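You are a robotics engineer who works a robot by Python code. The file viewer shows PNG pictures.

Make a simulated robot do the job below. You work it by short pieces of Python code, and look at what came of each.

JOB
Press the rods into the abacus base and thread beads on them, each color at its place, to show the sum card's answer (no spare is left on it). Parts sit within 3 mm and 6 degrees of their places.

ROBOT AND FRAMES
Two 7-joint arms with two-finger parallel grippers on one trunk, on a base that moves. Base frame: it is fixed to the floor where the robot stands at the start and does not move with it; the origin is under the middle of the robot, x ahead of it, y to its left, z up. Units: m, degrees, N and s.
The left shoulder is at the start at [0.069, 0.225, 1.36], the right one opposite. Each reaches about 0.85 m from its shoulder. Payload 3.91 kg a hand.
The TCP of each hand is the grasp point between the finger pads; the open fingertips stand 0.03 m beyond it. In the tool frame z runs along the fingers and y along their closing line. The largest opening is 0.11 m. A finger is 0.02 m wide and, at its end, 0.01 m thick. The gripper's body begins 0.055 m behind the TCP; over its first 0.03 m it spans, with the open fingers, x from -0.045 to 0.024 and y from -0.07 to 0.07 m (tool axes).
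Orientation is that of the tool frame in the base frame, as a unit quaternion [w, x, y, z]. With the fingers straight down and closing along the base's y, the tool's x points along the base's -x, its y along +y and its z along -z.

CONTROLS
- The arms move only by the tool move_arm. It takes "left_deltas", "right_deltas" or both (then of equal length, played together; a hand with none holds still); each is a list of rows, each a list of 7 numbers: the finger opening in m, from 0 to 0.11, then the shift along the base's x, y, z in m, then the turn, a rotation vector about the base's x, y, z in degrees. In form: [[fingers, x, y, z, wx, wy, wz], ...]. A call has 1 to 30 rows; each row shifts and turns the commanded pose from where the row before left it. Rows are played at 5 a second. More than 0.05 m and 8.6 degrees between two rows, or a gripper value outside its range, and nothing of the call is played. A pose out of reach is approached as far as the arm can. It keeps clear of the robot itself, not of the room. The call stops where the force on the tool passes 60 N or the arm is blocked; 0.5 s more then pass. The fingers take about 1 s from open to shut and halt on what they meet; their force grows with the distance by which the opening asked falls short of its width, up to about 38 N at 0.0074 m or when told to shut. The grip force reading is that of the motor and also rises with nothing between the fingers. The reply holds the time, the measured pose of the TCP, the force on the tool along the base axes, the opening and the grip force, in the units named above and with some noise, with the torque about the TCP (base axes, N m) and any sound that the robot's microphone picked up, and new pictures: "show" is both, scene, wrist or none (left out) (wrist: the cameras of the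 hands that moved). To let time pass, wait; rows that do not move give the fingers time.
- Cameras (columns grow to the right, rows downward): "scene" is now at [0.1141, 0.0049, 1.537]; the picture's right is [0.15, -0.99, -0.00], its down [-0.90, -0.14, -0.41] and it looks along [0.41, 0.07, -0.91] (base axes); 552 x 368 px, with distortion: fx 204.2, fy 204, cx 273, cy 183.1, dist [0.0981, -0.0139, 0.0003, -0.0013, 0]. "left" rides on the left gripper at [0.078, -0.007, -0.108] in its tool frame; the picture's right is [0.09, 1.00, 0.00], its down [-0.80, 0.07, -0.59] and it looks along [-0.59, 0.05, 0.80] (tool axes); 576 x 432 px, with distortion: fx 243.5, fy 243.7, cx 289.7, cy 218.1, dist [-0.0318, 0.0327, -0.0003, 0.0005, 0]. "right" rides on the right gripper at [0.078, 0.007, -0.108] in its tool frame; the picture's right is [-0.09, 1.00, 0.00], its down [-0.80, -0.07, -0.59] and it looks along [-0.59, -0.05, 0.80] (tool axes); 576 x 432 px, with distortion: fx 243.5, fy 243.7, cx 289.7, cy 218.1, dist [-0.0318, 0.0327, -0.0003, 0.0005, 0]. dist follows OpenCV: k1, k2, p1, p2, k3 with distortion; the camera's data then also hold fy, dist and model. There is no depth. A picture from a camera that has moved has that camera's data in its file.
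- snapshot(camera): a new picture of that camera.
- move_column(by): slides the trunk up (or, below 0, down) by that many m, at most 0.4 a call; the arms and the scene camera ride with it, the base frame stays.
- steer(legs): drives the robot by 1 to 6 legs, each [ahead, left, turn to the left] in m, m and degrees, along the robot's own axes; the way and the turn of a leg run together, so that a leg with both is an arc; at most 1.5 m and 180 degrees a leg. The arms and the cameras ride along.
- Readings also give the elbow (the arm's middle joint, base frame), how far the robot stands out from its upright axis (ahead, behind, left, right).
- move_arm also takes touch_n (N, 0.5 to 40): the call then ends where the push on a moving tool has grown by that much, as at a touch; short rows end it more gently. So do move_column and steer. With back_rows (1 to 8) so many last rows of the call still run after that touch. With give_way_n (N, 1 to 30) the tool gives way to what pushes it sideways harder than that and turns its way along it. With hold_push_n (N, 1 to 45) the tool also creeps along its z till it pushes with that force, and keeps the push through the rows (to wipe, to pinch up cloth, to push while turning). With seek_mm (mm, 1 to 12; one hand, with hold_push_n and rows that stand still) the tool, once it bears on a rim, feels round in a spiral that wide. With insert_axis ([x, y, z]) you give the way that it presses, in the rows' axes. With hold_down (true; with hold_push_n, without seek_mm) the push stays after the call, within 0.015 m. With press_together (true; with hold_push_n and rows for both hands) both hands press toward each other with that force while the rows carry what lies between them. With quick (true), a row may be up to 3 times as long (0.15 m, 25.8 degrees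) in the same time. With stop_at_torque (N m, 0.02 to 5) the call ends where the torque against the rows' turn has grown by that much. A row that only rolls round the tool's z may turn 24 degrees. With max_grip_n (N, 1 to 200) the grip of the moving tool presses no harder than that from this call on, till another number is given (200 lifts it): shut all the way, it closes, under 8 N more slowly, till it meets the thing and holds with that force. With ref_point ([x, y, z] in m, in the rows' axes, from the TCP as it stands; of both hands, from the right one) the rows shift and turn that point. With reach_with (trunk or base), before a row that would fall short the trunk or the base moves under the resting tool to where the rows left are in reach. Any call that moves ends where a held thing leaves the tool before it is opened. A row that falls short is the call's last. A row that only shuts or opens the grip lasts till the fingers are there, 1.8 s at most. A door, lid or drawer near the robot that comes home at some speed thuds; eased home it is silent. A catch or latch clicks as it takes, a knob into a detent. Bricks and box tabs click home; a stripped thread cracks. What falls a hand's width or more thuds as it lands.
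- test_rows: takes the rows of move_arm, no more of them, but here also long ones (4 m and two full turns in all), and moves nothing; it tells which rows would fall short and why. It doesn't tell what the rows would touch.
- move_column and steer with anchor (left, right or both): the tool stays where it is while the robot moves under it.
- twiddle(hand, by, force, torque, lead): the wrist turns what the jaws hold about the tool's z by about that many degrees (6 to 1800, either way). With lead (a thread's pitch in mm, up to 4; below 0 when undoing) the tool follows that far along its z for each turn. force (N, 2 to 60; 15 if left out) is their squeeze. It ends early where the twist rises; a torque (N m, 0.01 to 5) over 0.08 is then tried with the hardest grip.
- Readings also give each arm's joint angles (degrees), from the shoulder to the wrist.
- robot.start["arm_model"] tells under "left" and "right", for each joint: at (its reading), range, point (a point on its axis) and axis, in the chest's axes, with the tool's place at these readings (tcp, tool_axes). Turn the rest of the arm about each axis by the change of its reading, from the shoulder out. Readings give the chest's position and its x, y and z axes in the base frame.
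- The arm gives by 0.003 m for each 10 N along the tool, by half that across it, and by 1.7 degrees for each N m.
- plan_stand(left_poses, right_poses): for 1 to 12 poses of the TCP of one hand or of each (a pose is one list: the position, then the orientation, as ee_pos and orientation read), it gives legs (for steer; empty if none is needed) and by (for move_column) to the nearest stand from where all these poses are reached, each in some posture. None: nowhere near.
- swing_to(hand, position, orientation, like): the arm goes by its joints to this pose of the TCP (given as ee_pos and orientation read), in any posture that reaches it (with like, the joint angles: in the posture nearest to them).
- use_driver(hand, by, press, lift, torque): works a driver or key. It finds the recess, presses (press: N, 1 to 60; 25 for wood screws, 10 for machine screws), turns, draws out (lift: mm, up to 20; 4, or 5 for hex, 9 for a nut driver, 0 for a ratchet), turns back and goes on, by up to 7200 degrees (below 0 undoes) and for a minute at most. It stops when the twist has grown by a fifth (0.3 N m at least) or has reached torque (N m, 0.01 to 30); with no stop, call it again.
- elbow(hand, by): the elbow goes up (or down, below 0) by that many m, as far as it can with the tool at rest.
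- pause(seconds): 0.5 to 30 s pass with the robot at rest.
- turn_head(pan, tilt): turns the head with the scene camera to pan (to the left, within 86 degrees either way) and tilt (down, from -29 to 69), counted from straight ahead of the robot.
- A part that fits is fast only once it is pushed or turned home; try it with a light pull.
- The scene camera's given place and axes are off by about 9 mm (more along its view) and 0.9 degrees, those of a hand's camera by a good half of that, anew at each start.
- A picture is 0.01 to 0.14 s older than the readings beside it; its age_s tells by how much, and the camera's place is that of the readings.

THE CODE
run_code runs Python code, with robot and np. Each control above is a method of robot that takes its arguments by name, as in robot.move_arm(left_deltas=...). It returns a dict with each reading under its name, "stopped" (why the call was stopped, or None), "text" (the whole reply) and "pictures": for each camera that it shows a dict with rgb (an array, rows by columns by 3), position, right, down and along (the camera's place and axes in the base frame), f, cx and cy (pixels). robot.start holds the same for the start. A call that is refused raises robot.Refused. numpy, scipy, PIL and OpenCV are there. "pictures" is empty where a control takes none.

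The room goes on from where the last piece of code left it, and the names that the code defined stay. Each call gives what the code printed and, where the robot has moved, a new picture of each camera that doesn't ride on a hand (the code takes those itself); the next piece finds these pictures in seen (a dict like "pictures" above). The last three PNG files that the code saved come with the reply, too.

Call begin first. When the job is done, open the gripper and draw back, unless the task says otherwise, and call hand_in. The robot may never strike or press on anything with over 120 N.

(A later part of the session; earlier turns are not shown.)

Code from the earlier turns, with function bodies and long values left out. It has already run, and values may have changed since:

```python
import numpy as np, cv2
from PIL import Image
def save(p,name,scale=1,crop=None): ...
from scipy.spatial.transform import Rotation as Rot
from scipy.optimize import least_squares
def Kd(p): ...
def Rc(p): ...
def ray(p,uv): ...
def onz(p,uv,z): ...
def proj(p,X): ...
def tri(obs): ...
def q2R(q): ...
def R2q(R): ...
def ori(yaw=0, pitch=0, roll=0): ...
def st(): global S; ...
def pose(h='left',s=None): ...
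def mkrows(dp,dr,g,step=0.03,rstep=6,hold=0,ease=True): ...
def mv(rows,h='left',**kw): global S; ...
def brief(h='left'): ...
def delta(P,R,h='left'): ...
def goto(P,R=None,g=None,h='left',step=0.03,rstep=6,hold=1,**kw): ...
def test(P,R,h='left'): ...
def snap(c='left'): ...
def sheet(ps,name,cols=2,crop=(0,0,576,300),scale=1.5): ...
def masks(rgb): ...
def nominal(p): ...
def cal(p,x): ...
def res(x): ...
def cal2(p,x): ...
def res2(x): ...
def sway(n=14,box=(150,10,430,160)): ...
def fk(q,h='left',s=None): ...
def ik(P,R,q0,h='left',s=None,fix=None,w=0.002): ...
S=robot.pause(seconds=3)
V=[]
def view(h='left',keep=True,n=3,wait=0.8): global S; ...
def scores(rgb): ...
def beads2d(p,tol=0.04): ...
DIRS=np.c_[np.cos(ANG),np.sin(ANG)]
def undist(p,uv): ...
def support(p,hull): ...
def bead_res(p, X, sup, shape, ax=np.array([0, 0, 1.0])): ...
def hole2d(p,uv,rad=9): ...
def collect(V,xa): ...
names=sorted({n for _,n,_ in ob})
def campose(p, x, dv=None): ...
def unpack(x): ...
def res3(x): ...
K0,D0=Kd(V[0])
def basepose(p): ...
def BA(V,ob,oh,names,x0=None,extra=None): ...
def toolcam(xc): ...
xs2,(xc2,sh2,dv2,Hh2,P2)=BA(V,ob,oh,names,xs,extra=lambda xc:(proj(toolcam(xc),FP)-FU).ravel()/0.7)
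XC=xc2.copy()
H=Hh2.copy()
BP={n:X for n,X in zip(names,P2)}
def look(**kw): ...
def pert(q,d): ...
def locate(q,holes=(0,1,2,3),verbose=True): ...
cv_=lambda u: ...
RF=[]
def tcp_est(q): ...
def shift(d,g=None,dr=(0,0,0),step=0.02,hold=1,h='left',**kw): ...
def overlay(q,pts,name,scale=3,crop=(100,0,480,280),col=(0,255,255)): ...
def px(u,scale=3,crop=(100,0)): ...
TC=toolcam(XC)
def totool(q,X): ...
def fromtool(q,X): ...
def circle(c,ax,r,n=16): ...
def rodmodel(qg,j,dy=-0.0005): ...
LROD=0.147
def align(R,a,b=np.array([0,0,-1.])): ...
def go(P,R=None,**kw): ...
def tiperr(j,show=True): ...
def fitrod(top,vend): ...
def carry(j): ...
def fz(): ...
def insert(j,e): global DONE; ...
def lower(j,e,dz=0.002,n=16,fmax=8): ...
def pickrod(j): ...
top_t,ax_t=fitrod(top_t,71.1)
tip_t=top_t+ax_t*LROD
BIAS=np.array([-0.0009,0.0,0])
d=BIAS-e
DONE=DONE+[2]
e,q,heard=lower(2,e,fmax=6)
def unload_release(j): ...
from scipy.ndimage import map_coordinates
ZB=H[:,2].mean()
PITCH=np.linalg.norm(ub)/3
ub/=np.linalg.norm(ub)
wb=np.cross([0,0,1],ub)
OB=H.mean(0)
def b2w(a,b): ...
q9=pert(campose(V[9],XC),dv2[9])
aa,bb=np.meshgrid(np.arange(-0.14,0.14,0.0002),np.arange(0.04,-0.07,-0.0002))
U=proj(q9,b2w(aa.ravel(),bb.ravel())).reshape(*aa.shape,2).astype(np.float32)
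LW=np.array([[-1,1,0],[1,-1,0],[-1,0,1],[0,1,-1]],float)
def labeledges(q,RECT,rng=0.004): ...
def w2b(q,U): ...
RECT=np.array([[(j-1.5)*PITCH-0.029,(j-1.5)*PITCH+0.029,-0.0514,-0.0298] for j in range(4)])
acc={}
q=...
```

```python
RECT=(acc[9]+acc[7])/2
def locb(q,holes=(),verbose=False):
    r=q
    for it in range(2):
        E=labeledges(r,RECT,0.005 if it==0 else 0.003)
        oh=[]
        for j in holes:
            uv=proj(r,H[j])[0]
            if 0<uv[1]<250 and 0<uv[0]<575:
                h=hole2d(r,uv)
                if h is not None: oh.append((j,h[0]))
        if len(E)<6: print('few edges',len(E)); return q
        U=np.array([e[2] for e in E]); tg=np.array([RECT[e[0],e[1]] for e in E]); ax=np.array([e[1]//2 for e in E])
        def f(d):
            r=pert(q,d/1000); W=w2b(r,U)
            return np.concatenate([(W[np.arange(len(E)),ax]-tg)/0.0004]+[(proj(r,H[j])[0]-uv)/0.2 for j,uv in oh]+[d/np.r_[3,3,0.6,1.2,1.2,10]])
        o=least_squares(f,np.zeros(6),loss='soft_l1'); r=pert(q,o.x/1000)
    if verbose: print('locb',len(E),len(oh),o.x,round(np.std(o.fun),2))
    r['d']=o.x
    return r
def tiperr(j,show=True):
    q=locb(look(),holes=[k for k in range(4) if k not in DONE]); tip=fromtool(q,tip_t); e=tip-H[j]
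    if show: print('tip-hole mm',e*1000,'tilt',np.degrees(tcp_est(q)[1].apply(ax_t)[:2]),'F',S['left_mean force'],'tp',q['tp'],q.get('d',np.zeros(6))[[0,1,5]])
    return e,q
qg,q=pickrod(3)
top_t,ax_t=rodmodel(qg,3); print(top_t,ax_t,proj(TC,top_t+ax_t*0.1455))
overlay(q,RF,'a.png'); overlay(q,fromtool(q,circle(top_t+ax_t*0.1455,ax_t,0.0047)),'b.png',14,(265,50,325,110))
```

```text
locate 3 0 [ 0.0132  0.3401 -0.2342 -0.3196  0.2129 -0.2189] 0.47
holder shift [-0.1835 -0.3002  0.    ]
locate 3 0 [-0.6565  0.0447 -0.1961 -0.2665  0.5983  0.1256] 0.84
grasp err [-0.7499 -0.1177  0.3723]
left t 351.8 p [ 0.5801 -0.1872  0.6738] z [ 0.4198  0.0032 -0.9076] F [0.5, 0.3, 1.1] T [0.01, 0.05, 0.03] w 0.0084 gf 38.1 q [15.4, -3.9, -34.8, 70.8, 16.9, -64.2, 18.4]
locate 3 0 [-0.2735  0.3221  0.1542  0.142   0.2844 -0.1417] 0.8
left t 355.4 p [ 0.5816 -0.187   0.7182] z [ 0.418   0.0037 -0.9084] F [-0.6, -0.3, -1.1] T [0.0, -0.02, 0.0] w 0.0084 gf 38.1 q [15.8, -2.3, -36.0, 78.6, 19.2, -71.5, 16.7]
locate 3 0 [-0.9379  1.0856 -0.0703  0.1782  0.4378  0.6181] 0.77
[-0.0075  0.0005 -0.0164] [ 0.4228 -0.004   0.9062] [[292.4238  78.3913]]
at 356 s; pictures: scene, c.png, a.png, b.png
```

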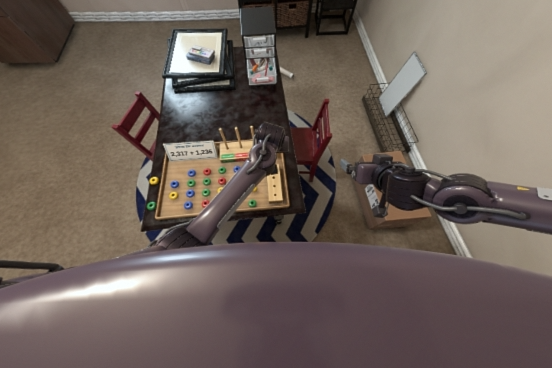

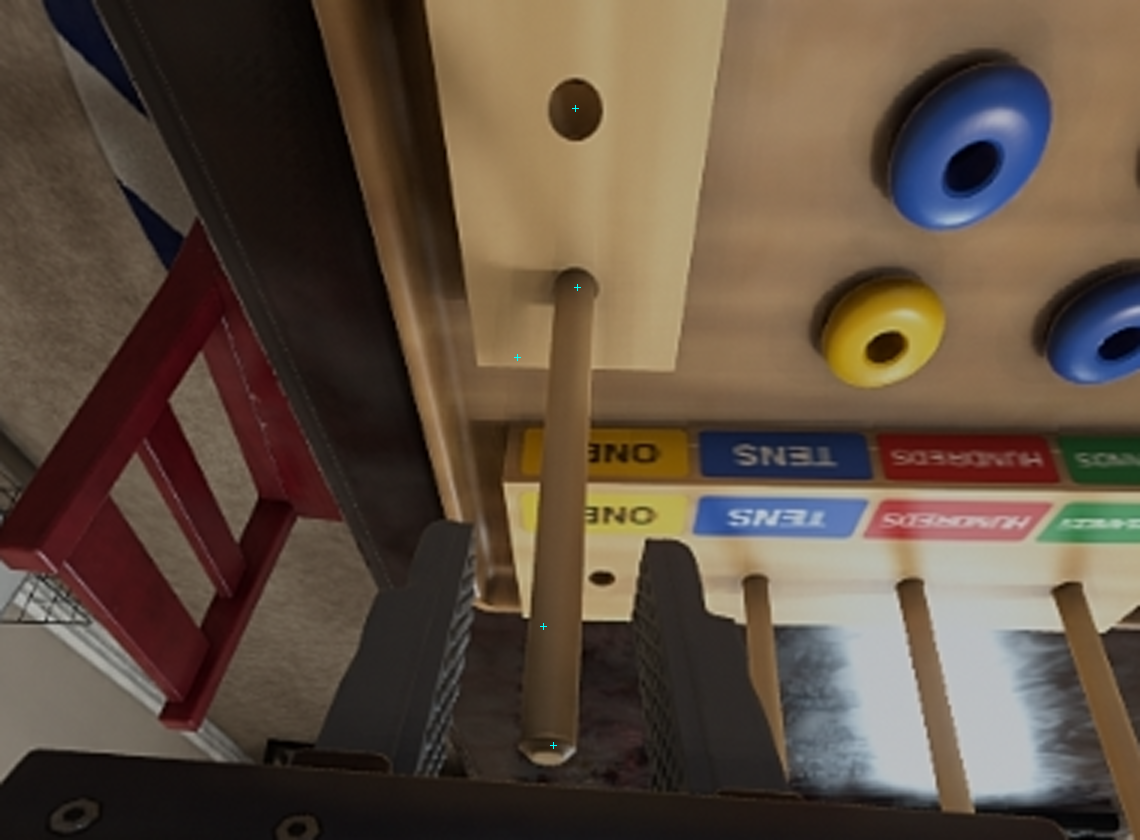

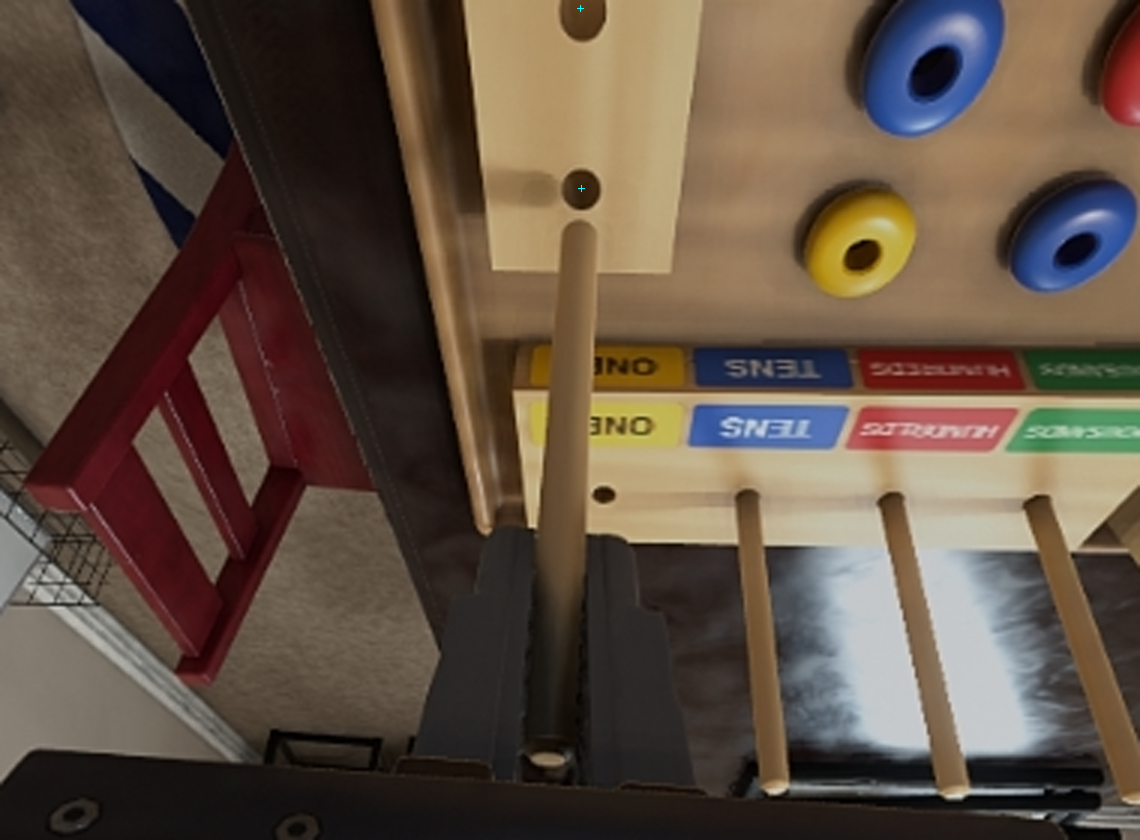

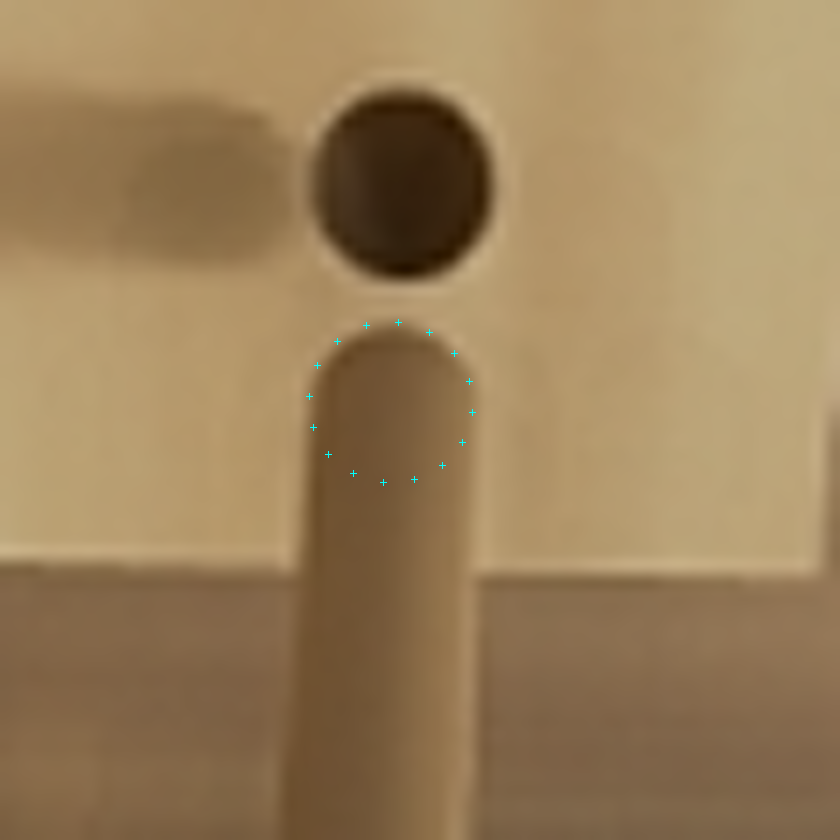

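```python
top_t,ax_t=fitrod(top_t,72.7); top_t[1]=0.0002; tip_t=top_t+ax_t*LROD
shift([0,0.0,0.012]); st()
e,q=carry(3)
for i in range(5): e,q=tiperr(3)
overlay(q,np.r_[H,[fromtool(q,tip_t)]],'a.png')
```

```text
rod angle 24.97798102944815
left t 361.6 p [ 0.7061 -0.1662  0.7137] z [ 0.4198  0.002  -0.9076] F [-0.5, 0.3, -0.1] T [-0.04, -0.01, -0.02] w 0.0084 gf 38.0 q [39.1, -11.7, -20.9, 40.8, 7.9, -58.2, 15.6]
tip-hole mm [-2.1666 -3.1424 15.4566] tilt [-0.2215  0.0136] F [-0.05, 0.03, -0.09] tp [ 0.7061 -0.1664  0.7137] [-1.2024 -0.3807 -5.4914]
tip-hole mm [-2.1307 -3.1383 15.4661] tilt [-0.2203  0.0146] F [0.22, 0.08, -0.25] tp [ 0.7061 -0.1664  0.7137] [-1.2208 -0.3733 -5.5251]
tip-hole mm [-2.1486 -3.1238 15.4658] tilt [-0.2214  0.0144] F [0.07, -0.08, 0.06] tp [ 0.7061 -0.1664  0.7137] [-1.2349 -0.3653 -5.4888]
tip-hole mm [-2.1592 -3.1119 15.4616] tilt [-0.2212  0.0145] F [0.24, 0.11, -0.1] tp [ 0.7061 -0.1664  0.7137] [-1.1957 -0.3609 -5.4492]
tip-hole mm [-2.1243 -3.1243 15.4306] tilt [-0.2214  0.0147] F [0.1, 0.2, -0.19] tp [ 0.7061 -0.1664  0.7137] [-1.2105 -0.3641 -5.4853]
tip-hole mm [-2.1432 -3.1181 15.4405] tilt [-0.2213  0.0142] F [0.24, 0.05, -0.34] tp [ 0.7061 -0.1664  0.7137] [-1.1798 -0.3595 -5.4824]
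at 366 s; pictures: scene, a.png
```

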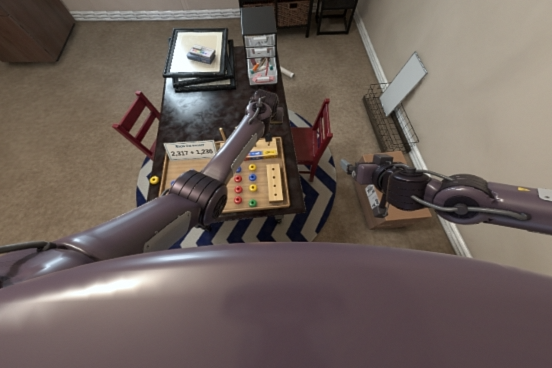

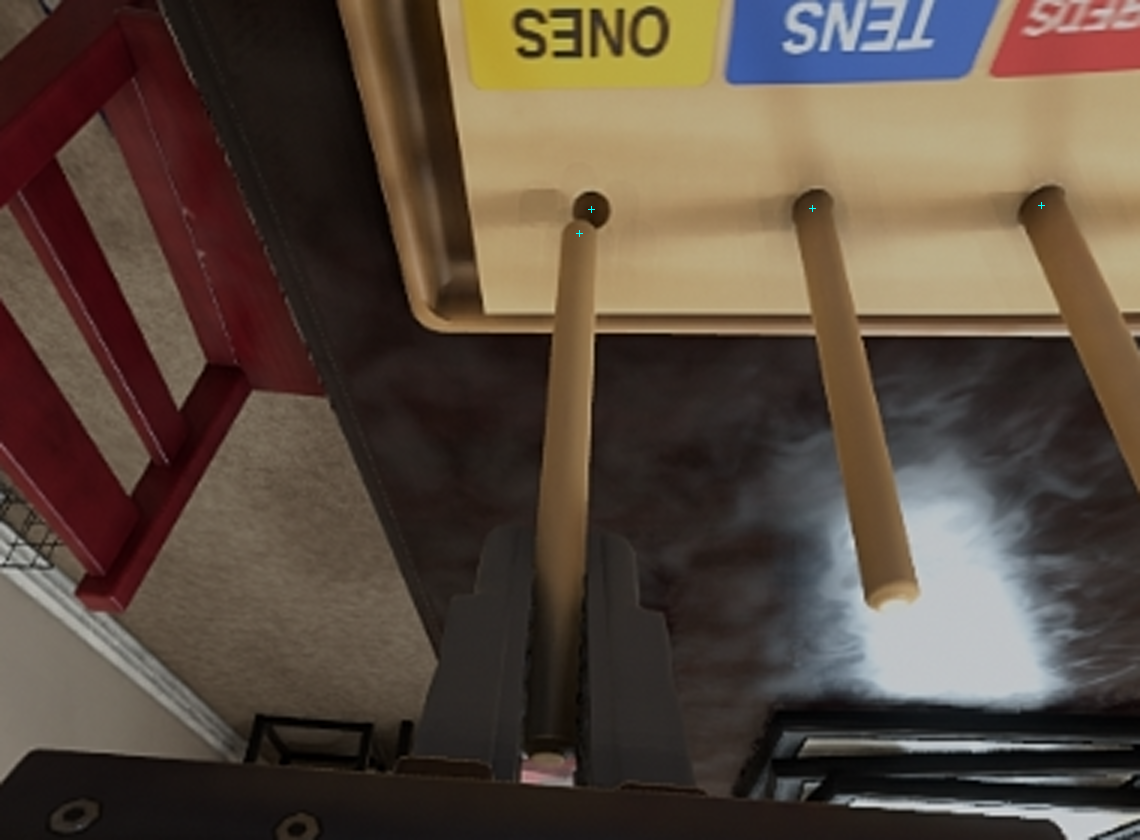

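```python
DONE=[0,1,2,3]
d=BIAS-e; shift([d[0],d[1],-(e[2]-0.008)],step=0.004); e,q=tiperr(3)
d=BIAS-e; shift([d[0],d[1],-(e[2]-0.005)],step=0.004); e,q=tiperr(3); save(q,'b.png',14,(265,50,325,110))
e,q,heard=lower(3,e,fmax=6); print(heard)
overlay(q,H,'a.png')
```

```text
tip-hole mm [-0.709  -0.2969  8.3987] tilt [-0.1704  0.0486] F [0.06, 0.11, -0.46] tp [ 0.7078 -0.1642  0.7069] [-1.1205 -0.312  -6.5302]
tip-hole mm [-0.4756  0.3326  4.5855] tilt [-0.1955  0.0673] F [0.16, -0.13, 0.12] tp [ 0.7068 -0.1635  0.704 ] [-0.7012  0.0714 -6.7773]
tip-hole mm [-1.0464 -0.2496  2.3703] tilt [-0.1777  0.0089] F [-0.18, -0.19, 0.14] tp [ 0.7061 -0.1642  0.7015] [-0.932   0.2852 -6.8519]
tip-hole mm [-1.3356 -0.1988  0.784 ] tilt [-0.148   0.0024] F [0.0, -0.02, -0.46] tp [ 0.7063 -0.1627  0.7006] [-1.8709 -0.5113 -5.1494]
tip-hole mm [-1.0828  0.1078 -1.0165] tilt [-0.1846  0.0629] F [0.01, -0.33, 0.02] tp [ 0.7059 -0.1634  0.6981] [-0.1951 -0.4429 -6.1187]
tip-hole mm [-0.7026  0.101  -3.1897] tilt [-0.1086 -0.1116] F [1.64, -0.2, 0.61] tp [ 0.7068 -0.1622  0.6953] [-1.3958 -0.6654 -5.3992]
tip-hole mm [-0.6662  0.1216 -7.0875] tilt [-0.3128 -0.1672] F [0.7, -0.64, 0.32] tp [ 0.707  -0.1623  0.6922] [-0.9579 -0.4924 -6.6704]
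tip-hole mm [ -0.3858   0.213  -11.3293] tilt [-0.5574 -0.1297] F [-0.27, -0.39, -0.13] tp [ 0.7073 -0.1619  0.6867] [-0.5231 -0.1606 -6.5531]
tip-hole mm [ -0.5216   0.1147 -14.8037] tilt [-0.3947 -0.1469] F [-0.18, -0.24, 0.16] tp [ 0.7097 -0.1628  0.6846] [-2.8497 -0.5915 -6.4605]
tip-hole mm [ -0.1387   0.2024 -16.8656] tilt [-0.4639 -0.1507] F [0.25, -0.52, -0.38] tp [ 0.7073 -0.1623  0.6818] [-0.5939 -0.4861 -6.1482]
  ! heard: snap
tip-hole mm [ -0.3948  -0.2399 -18.4738] tilt [-0.4438 -0.0736] F [-1.55, -0.26, 2.28] tp [ 0.7082 -0.1645  0.6809] [-0.9215  0.5494 -6.4189]
tip-hole mm [ -0.421   -0.2783 -18.6499] tilt [-0.7782  0.121 ] F [-4.57, 2.21, 8.56] tp [ 0.71   -0.1638  0.6807] [-2.6109 -0.0788 -6.6507]
True
at 387 s; pictures: scene, b.png, a.png
```

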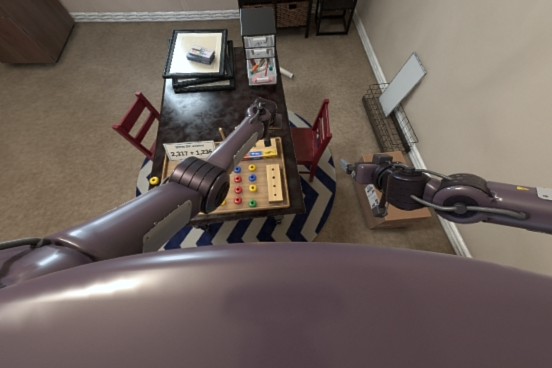

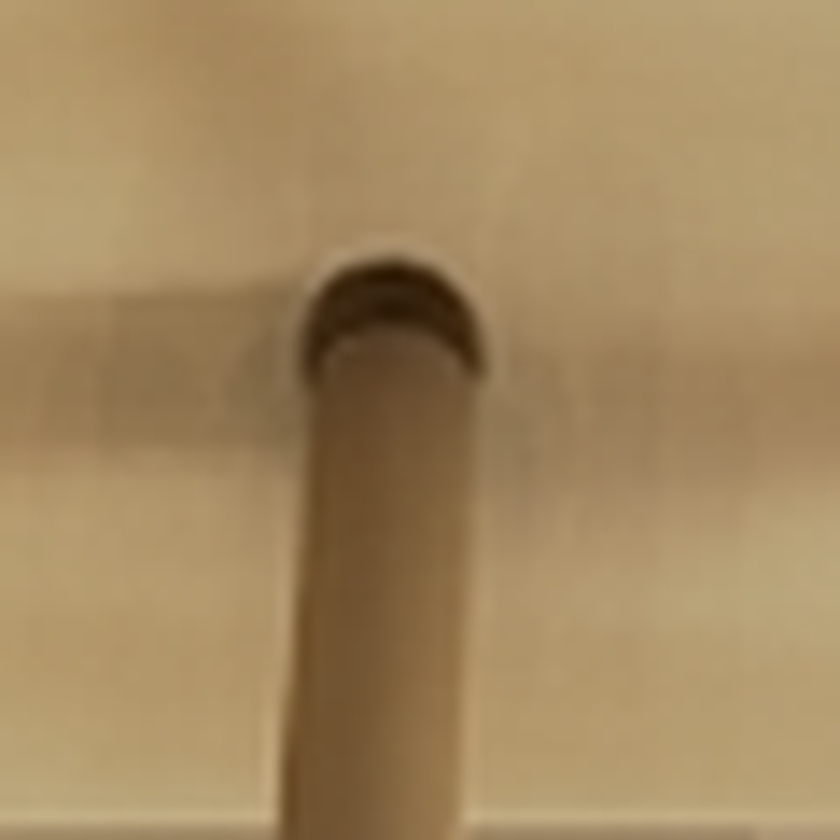

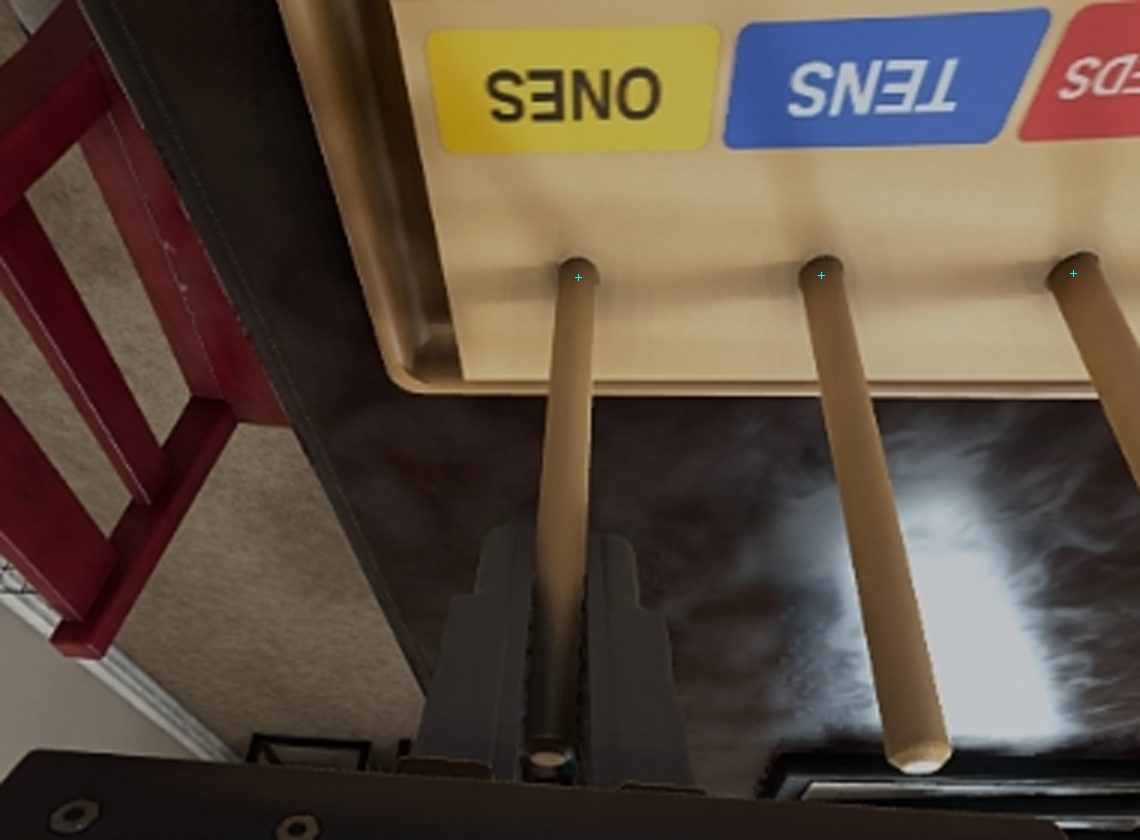

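```python
unload_release(3)
RV=[]
for P_,yaw,pit in [([0.63,-0.17,0.765],25,20),([0.64,-0.07,0.765],0,15),([0.66,0.02,0.765],-35,15)]:
    go(P_,ori(yaw,pit),g=0.11); RV.append(locb(look(),verbose=True)); brief()
for p,n in zip(RV,'abc'): overlay(p,np.r_[H,H+[0,0,0.13]],n+'.png',3,(50,0,530,280))
```

```text
tip-hole mm [ -0.3122  -0.2762 -18.2874] tilt [-0.2854 -0.0579] F [-2.0, 1.03, 3.32] tp [ 0.7071 -0.1627  0.6799] [-1.6606 -0.8228 -7.2088]
tip-hole mm [ -0.2911  -0.2892 -18.2257] tilt [-0.2024 -0.0569] F [-1.01, 0.4, 2.39] tp [ 0.707  -0.1627  0.6799] [-1.7068 -0.8235 -7.1247]
tip-hole mm [ -0.3675  -0.3173 -18.2418] tilt [-0.1867 -0.1897] F [0.69, -1.49, -1.85] tp [ 0.7061 -0.163   0.6806] [-1.0257 -0.4283 -5.7625]
locb 71 0 [-1.0033 -0.972  -0.4285  0.2014  0.2757 -4.3996] 0.44
left t 398.9 p [ 0.63   -0.1703  0.7618] z [ 0.3056  0.141  -0.9417] F [0.2, -0.1, 1.3] T [0.02, -0.01, 0.01] w 0.1096 gf 0.0 q [30.7, -7.8, -36.3, 64.5, 32.4, -82.6, 27.8]
locb 72 0 [-0.1556 -0.2728 -1.0615 -0.0151  0.2338 -1.9216] 0.41
left t 402.6 p [ 0.6377 -0.0712  0.7663] z [ 0.2558 -0.0022 -0.9667] F [0.2, -0.1, -1.2] T [-0.03, 0.0, 0.0] w 0.1096 gf 0.0 q [24.6, -4.6, -12.2, 74.0, 11.3, -84.6, 0.7]
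locb 66 0 [ 1.3847  0.1102  0.4783 -0.5657 -0.2242 -3.1752] 0.42
left t 406.4 p [0.6601 0.0211 0.7641] z [ 0.2169 -0.1495 -0.9647] F [-0.2, -0.4, 0.5] T [0.0, -0.04, 0.0] w 0.1096 gf 0.0 q [30.6, -4.3, 13.5, 66.1, -14.6, -85.1, -31.9]
at 406 s; pictures: scene, a.png, b.png, c.png
```

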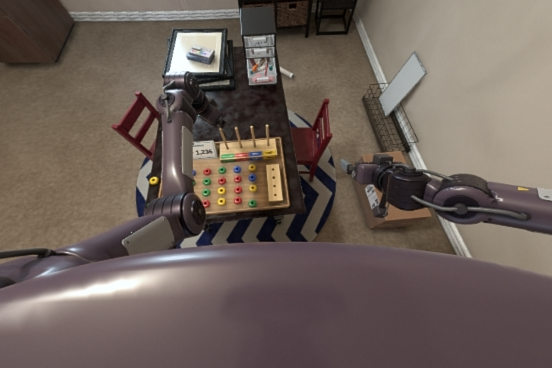

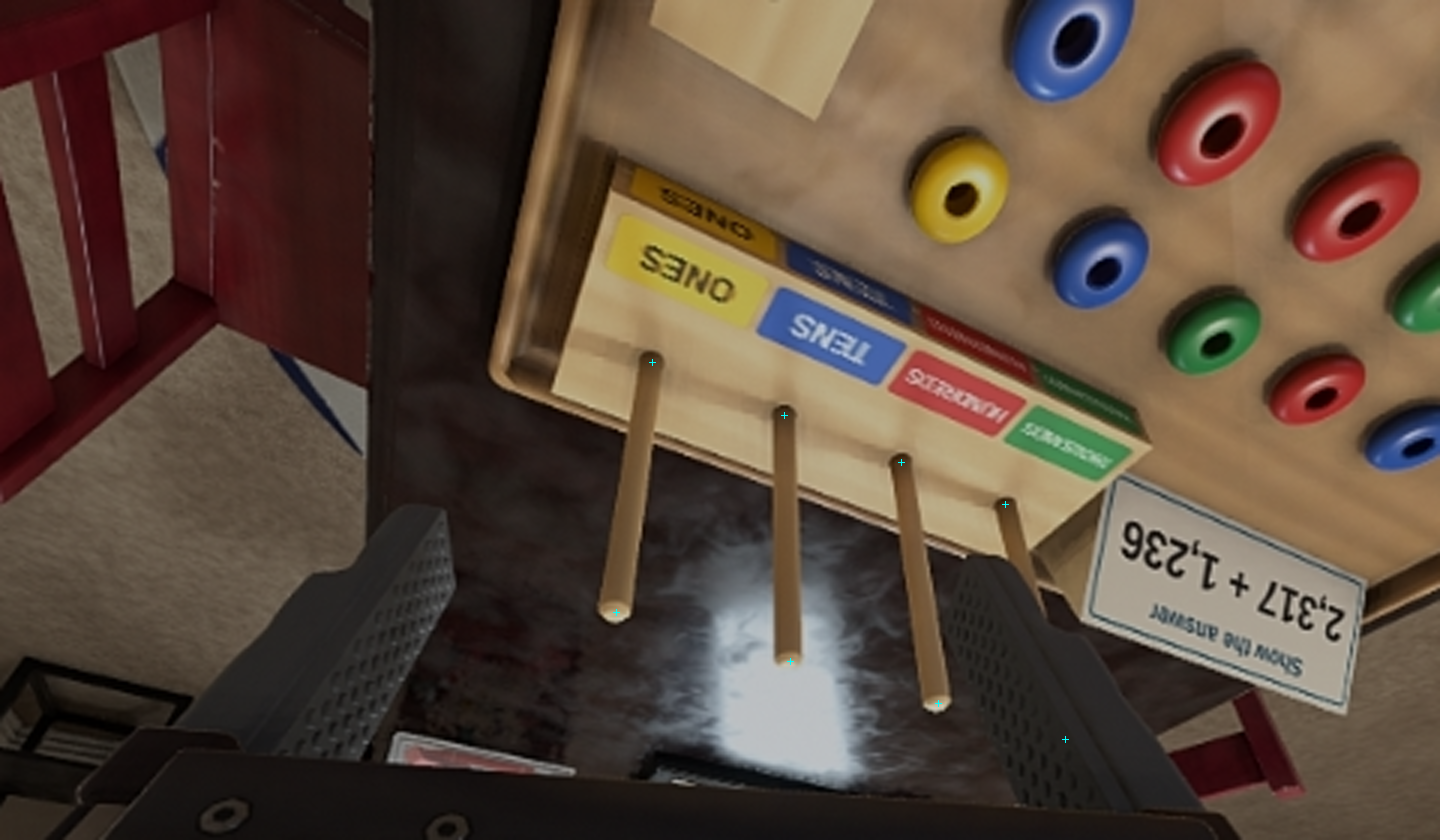

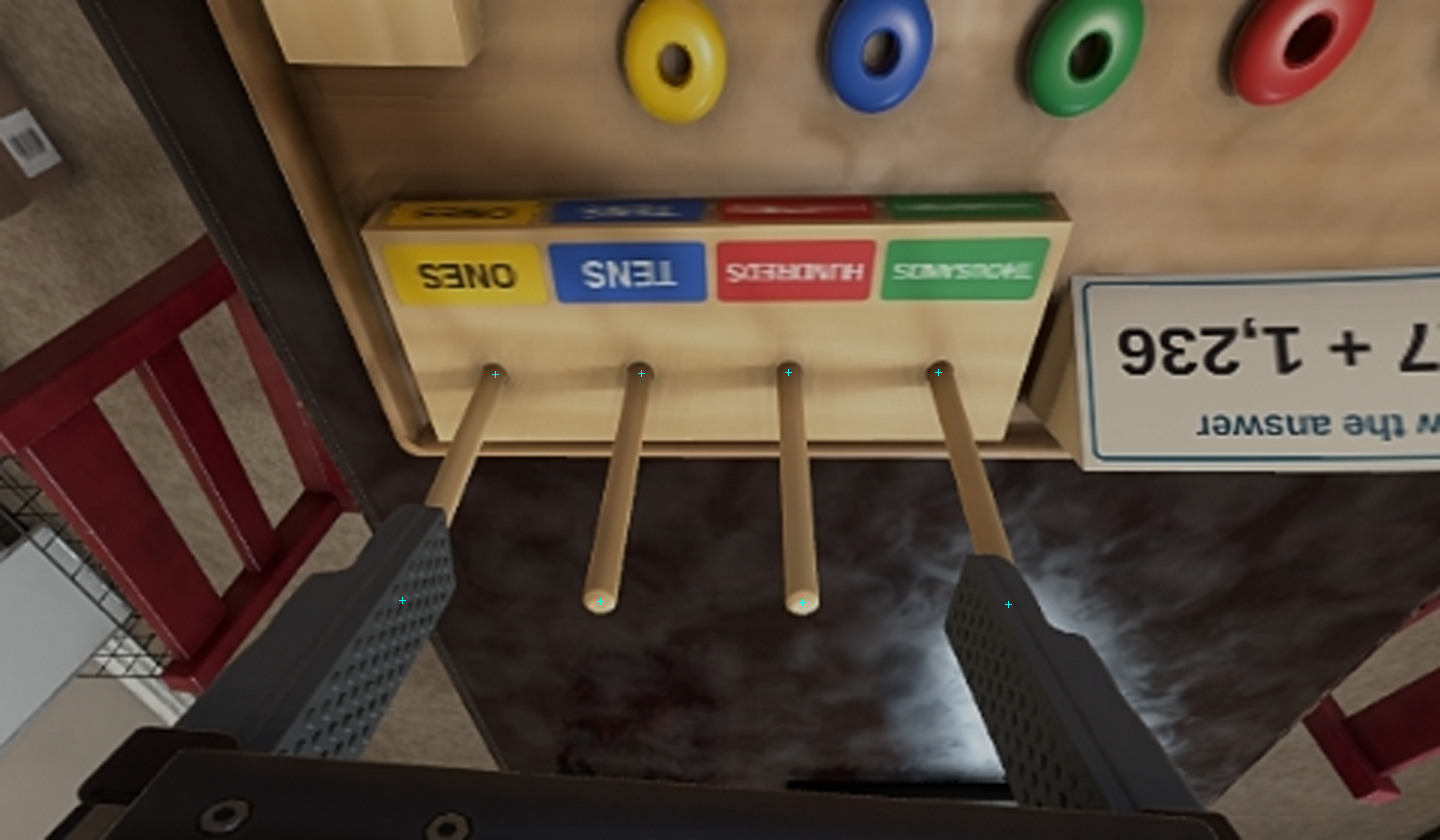

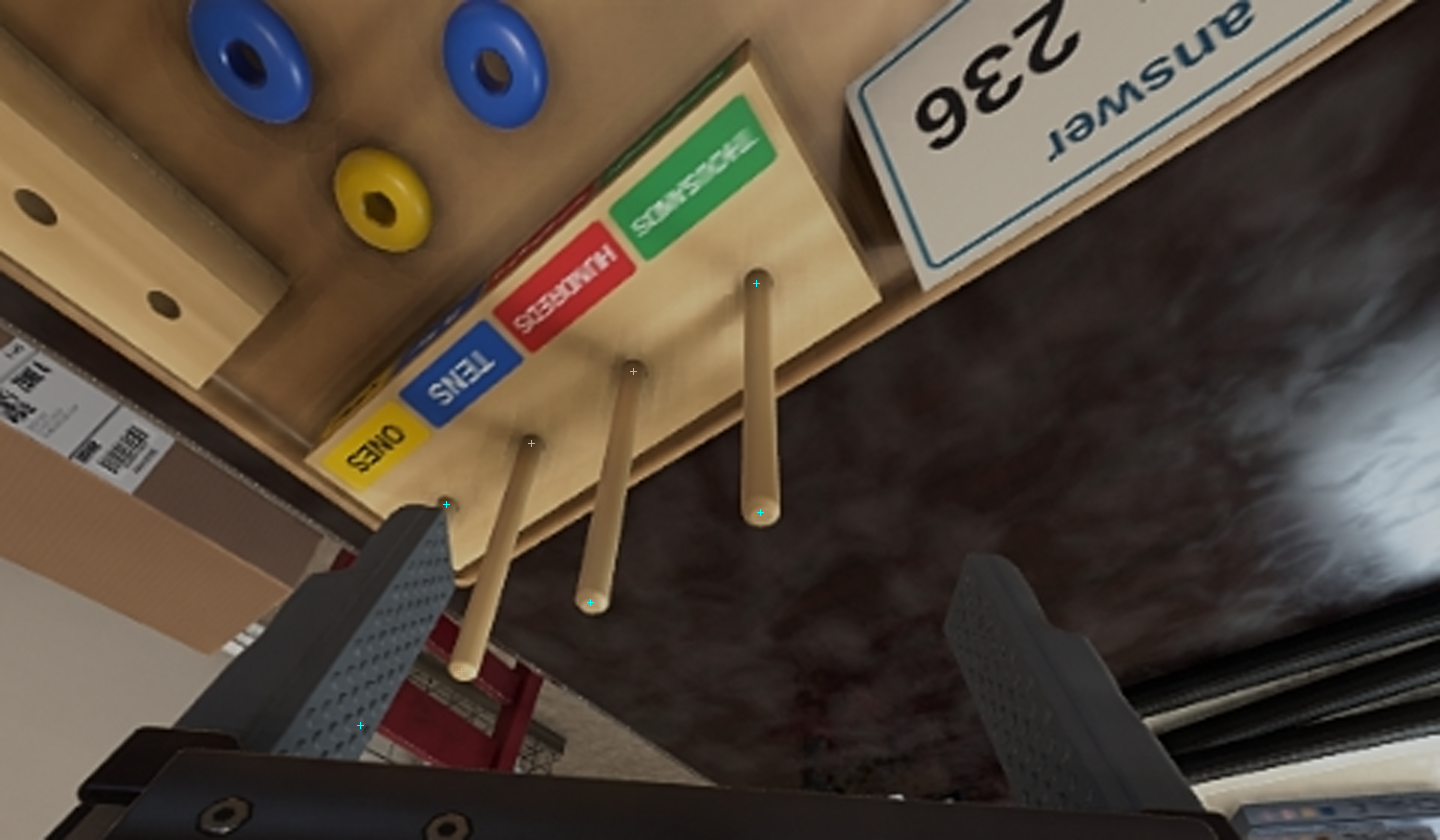

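```python
for obs_ in ([(936,705),(802,605),(593,605)],[(789,662),(600,604),(462,673)]):
    X,r_=tri([(RV[i],px(obs_[i],3,(50,0))) for i in range(3)]); print(X,r_,X-H[np.argmin(np.linalg.norm(H[:,:2]-X[:2],axis=1))])
TH=38; RB=ori(6,TH); UPt=RB.inv().apply([0,0,1]); FWt=RB.inv().apply(Rot.from_euler('z',6,degrees=True).apply([1,0,0]))
CORN=np.array([0.0095,0,0.03]); BT=CORN+0.0055*UPt+0.001*FWt; print(BT)
go([0.58,0.03,0.76],ori(0,30),g=0.048)
go(BP['g0']+[0,0,0.08]-RB.apply(BT),RB); brief()
q1=look()
go(BP['g0']+[0,0,0.025]-RB.apply(BT),RB,step=0.015,touch_n=4); brief()
q=look(); overlay(q,[BP['g0']],'a.png',3,(50,0,530,280)); overlay(q1,[BP['g0']],'b.png',3,(50,0,530,280))
```

```text
[ 0.6943 -0.0419  0.6983] [array([-0.1, -0. ]), array([0.1, 0.1]), array([-0.1, -0.1])] [0.0012 0.0002 0.1302]
[ 0.7001 -0.1033  0.6985] [array([-0.1,  0.3]), array([-0.1, -0.2]), array([ 0.1, -0.1])] [0.0006 0.0001 0.1304]
[0.0053 0.     0.0263]
left t 412.5 p [0.5725 0.0354 0.6497] z [ 0.6139  0.0597 -0.7871] F [-0.3, -0.1, -0.5] T [0.03, -0.03, 0.0] w 0.048 gf 0.0 q [-2.1, -4.3, 3.8, 83.0, 4.3, -43.2, -3.8]
left t 416.5 p [0.5728 0.0386 0.595 ] z [ 0.6135  0.0666 -0.7869] F [0.0, -0.4, 1.1] T [0.0, 0.02, 0.01] w 0.048 gf 0.0 q [1.2, -3.3, 4.0, 70.4, 3.6, -33.8, -2.7]
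at 417 s; pictures: scene, a.png, b.png
```

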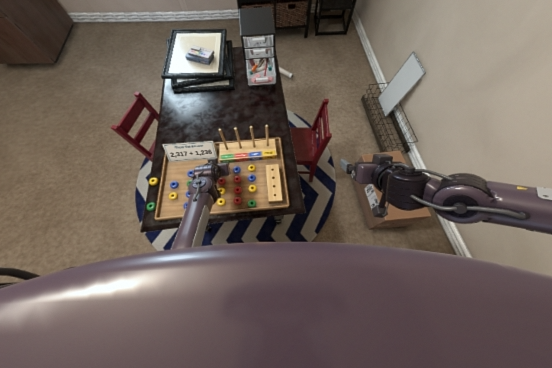

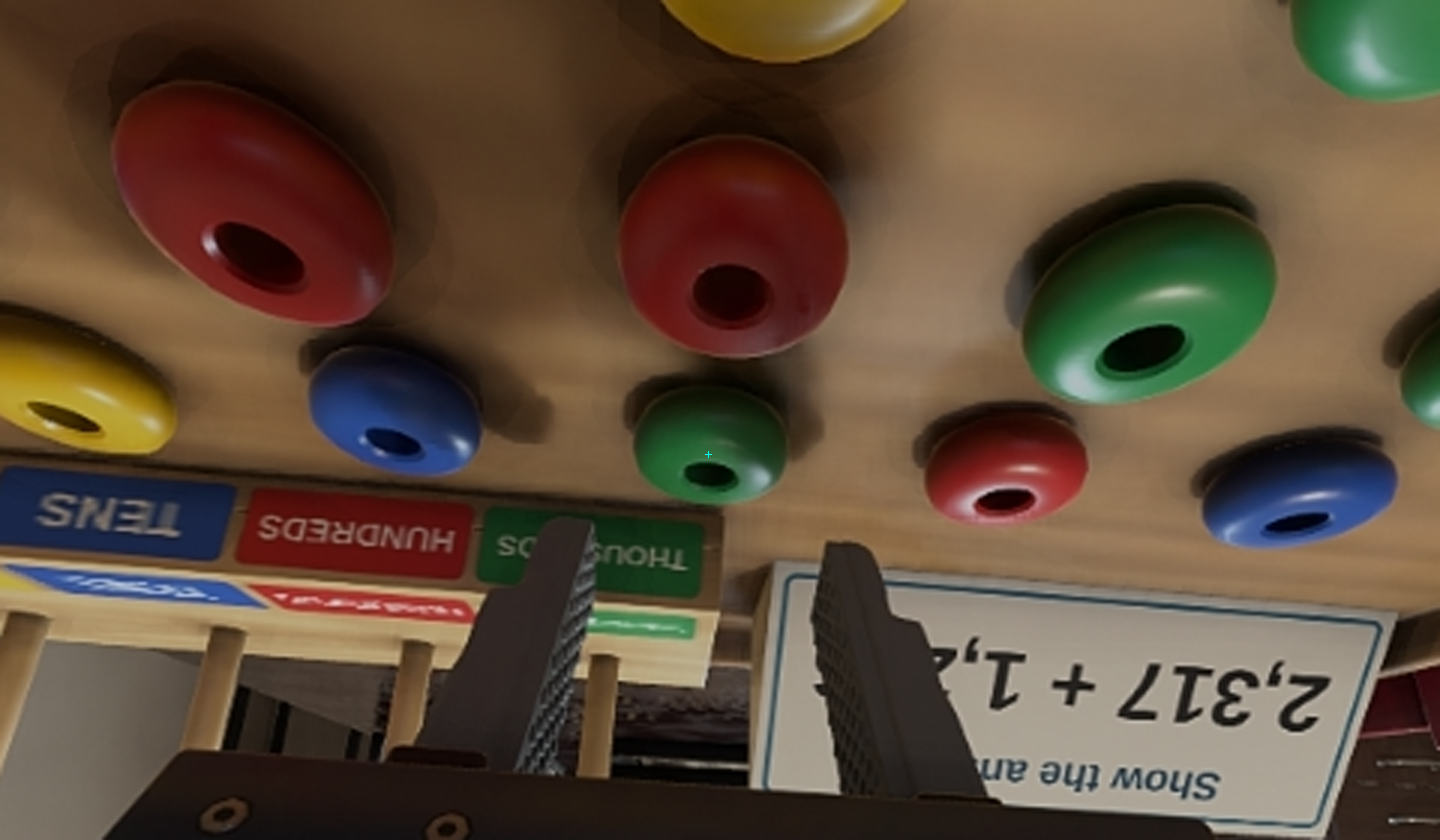

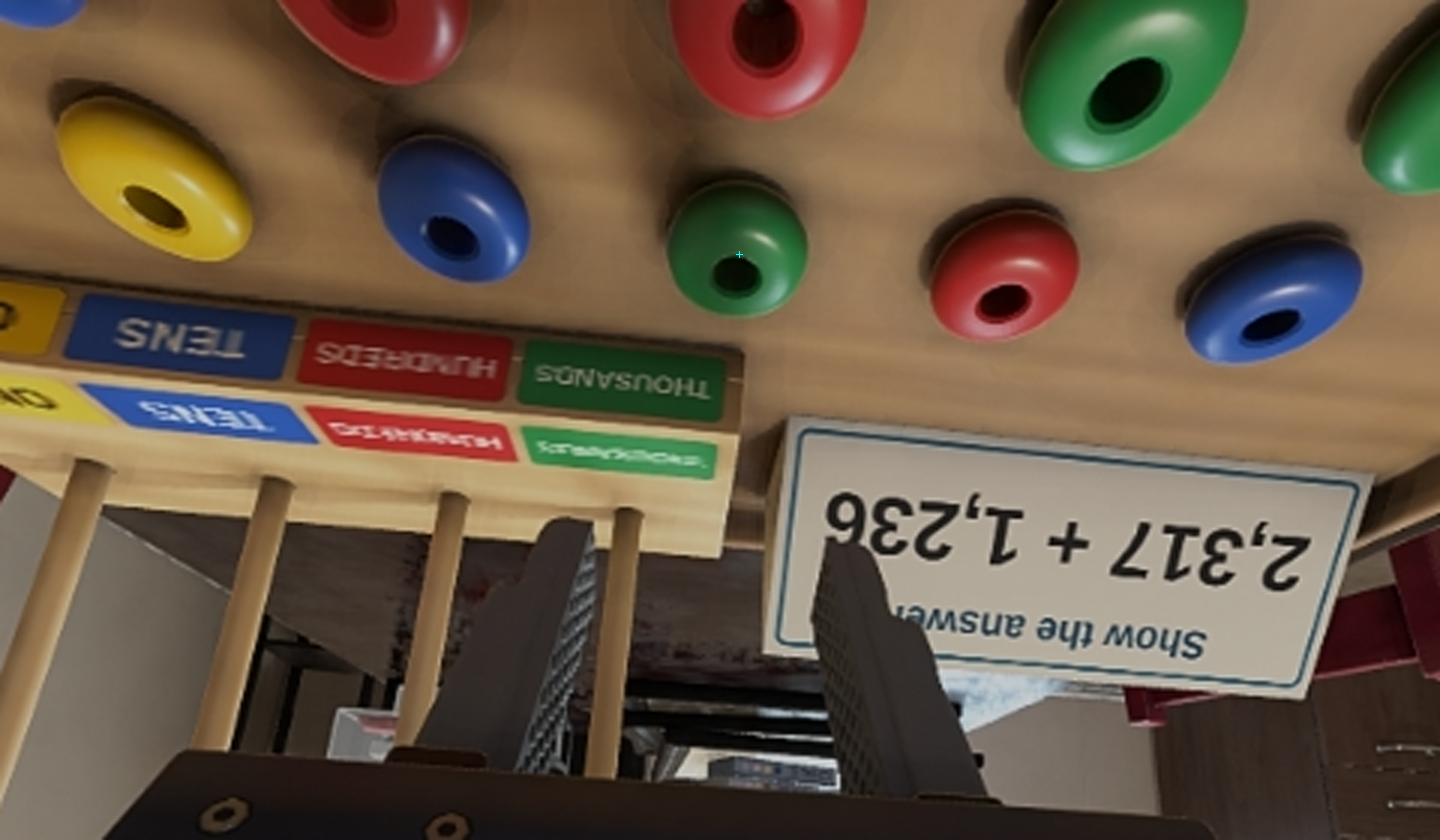

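```python
def rawview(q):
    return q['raw']
ob2=[]; QQ=[pert(campose(V[i],XC),dv2[i]) for i in range(len(V))]+[q1,q]+RV
for i,p in enumerate(QQ):
    for c,uv,e,k in beads2d(p,0.06):
        X=onz(p,uv,0.545); n=min((n for n in BP if n[0]==c),key=lambda n:np.linalg.norm(BP[n]-X))
        if np.linalg.norm(BP[n]-X)<0.012: ob2.append((i,n,support(p,k)))
print(len(ob2),[sum(o[0]==i for o in ob2) for i in range(len(QQ))])
nq=len(QQ); PP=np.array([p['position'] for p in QQ]); RRq=Rot.from_matrix([Rc(p) for p in QQ])
vi=np.array([o[0] for o in ob2]); bi=np.array([names.index(o[1]) for o in ob2]); L=np.array([np.c_[DIRS,-o[2]]@K0 for o in ob2]); nn=np.linalg.norm(L,axis=2); Nc=L/nn[...,None]
sg=np.array([[0.0003]*3+[0.0006]*3]*10+[[0.0006]*3+[0.0012]*3]*2+[[0.0012]*2+[0.0005]+[0.0012]*2+[0.004]]*3)
def f(x):
    x=x/1000; sh=x[:4]; z=x[4]; dv=x[5:5+6*nq].reshape(-1,6); P=np.c_[x[5+6*nq:].reshape(-1,2),np.full(len(names),z)]
    pos=PP+dv[:,:3]; M=(Rot.from_rotvec(dv[:,3:])*RRq).as_matrix()
    N=np.einsum('kij,kaj->kai',M[vi],Nc); nz=N[...,2]; nr=np.sqrt(1-nz**2); h=sh[0]*nr+np.sqrt((sh[1]*nr)**2+(sh[2]*nz)**2)
    d=P[bi]-pos[vi]; dep=(d*M[vi][:,:,2]).sum(1)
    r1=(np.einsum('kai,ki->ka',N,d)+h)*nn/dep[:,None]+sh[3]*100
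    return np.r_[r1.ravel()/0.5,(dv/sg).ravel()]
x0=np.r_[0.009,0.008,0.008,0,0.545,np.zeros(6*nq),np.ravel([BP[n][:2] for n in names])]*1000
o=least_squares(f,x0,method='lm'); o=least_squares(f,o.x,loss='soft_l1',max_nfev=30); print(o.x[:5],np.std(o.fun)); print(o.x[5:5+6*nq].reshape(-1,6)[8:])
r1=o.fun[:len(ob2)*12].reshape(-1,12)*0.5
for k,b in enumerate(ob2):
    if b[0]==11: print(b[1],np.round(r1[k],1))
im=cv2.resize(q['rgb'],None,fx=3,fy=3,interpolation=cv2.INTER_CUBIC)
for c,uv,e,k in beads2d(q,0.06): cv2.polylines(im,[np.round((k+.5)*3-.5).astype(np.int32)],True,(255,255,255))
Image.fromarray(im[:650,150:1600]).save('a.png')
```

```text
118 [10, 18, 16, 18, 12, 9, 3, 8, 3, 0, 5, 7, 8, 0, 1]
[ 14.331    2.3568   4.5225  -0.5739 546.1771] 1.1121389948596216
[[ 0.0868 -0.0329 -0.0725 -0.1799 -0.0859  0.1134]
 [ 0.     -0.     -0.     -0.     -0.      0.    ]
 [-0.3419  0.3184 -0.4804 -0.1061  0.1798 -0.8099]
 [ 0.62   -0.6356  0.5849 -1.1493  3.3542 -1.2972]
 [-0.2971  1.1874  0.0827 -0.5923 -0.1127  2.8453]
 [ 0.     -0.      0.     -0.     -0.     -0.    ]
 [-0.7399 -0.0405 -0.2686  0.2832  0.2478 -1.264 ]]
r2 [-0.2  0.2  0.9  1.  -0.1  0.1  0.2 -1.  -1.7 -2.1 -2.4 -1.6]
r1 [-0.5  0.2 -1.8 -1.4 -0.4  0.8  0.1 -1.4 -1.6 -2.3  0.2 -2.1]
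g0 [ 1.6  1.6  1.2 -0.4 -0.3 -0.3  0.3  0.2 -0.3  1.  -0.5  0.7]
g1 [ 0.2 -0.2 -0.3  0.1 -0.2  0.1  0.7  0.9 -0.6 -0.5  0.9  0.5]
b1 [ 0.5  0.3  0.1 -0.2  0.3  0.4  0.8  1.5  3.4  3.2  1.3  0.6]
b0 [ 1.6  1.6  0.7  0.1 -0.1 -0.2  0.2  0.4  0.8  3.2  2.4  1. ]
y1 [-0.2  0.3 -0.2 -1.4 -0.2  0.6  0.6  0.1  1.2  3.2 -0.3 -1.1]
at 417 s; pictures: a.png
```

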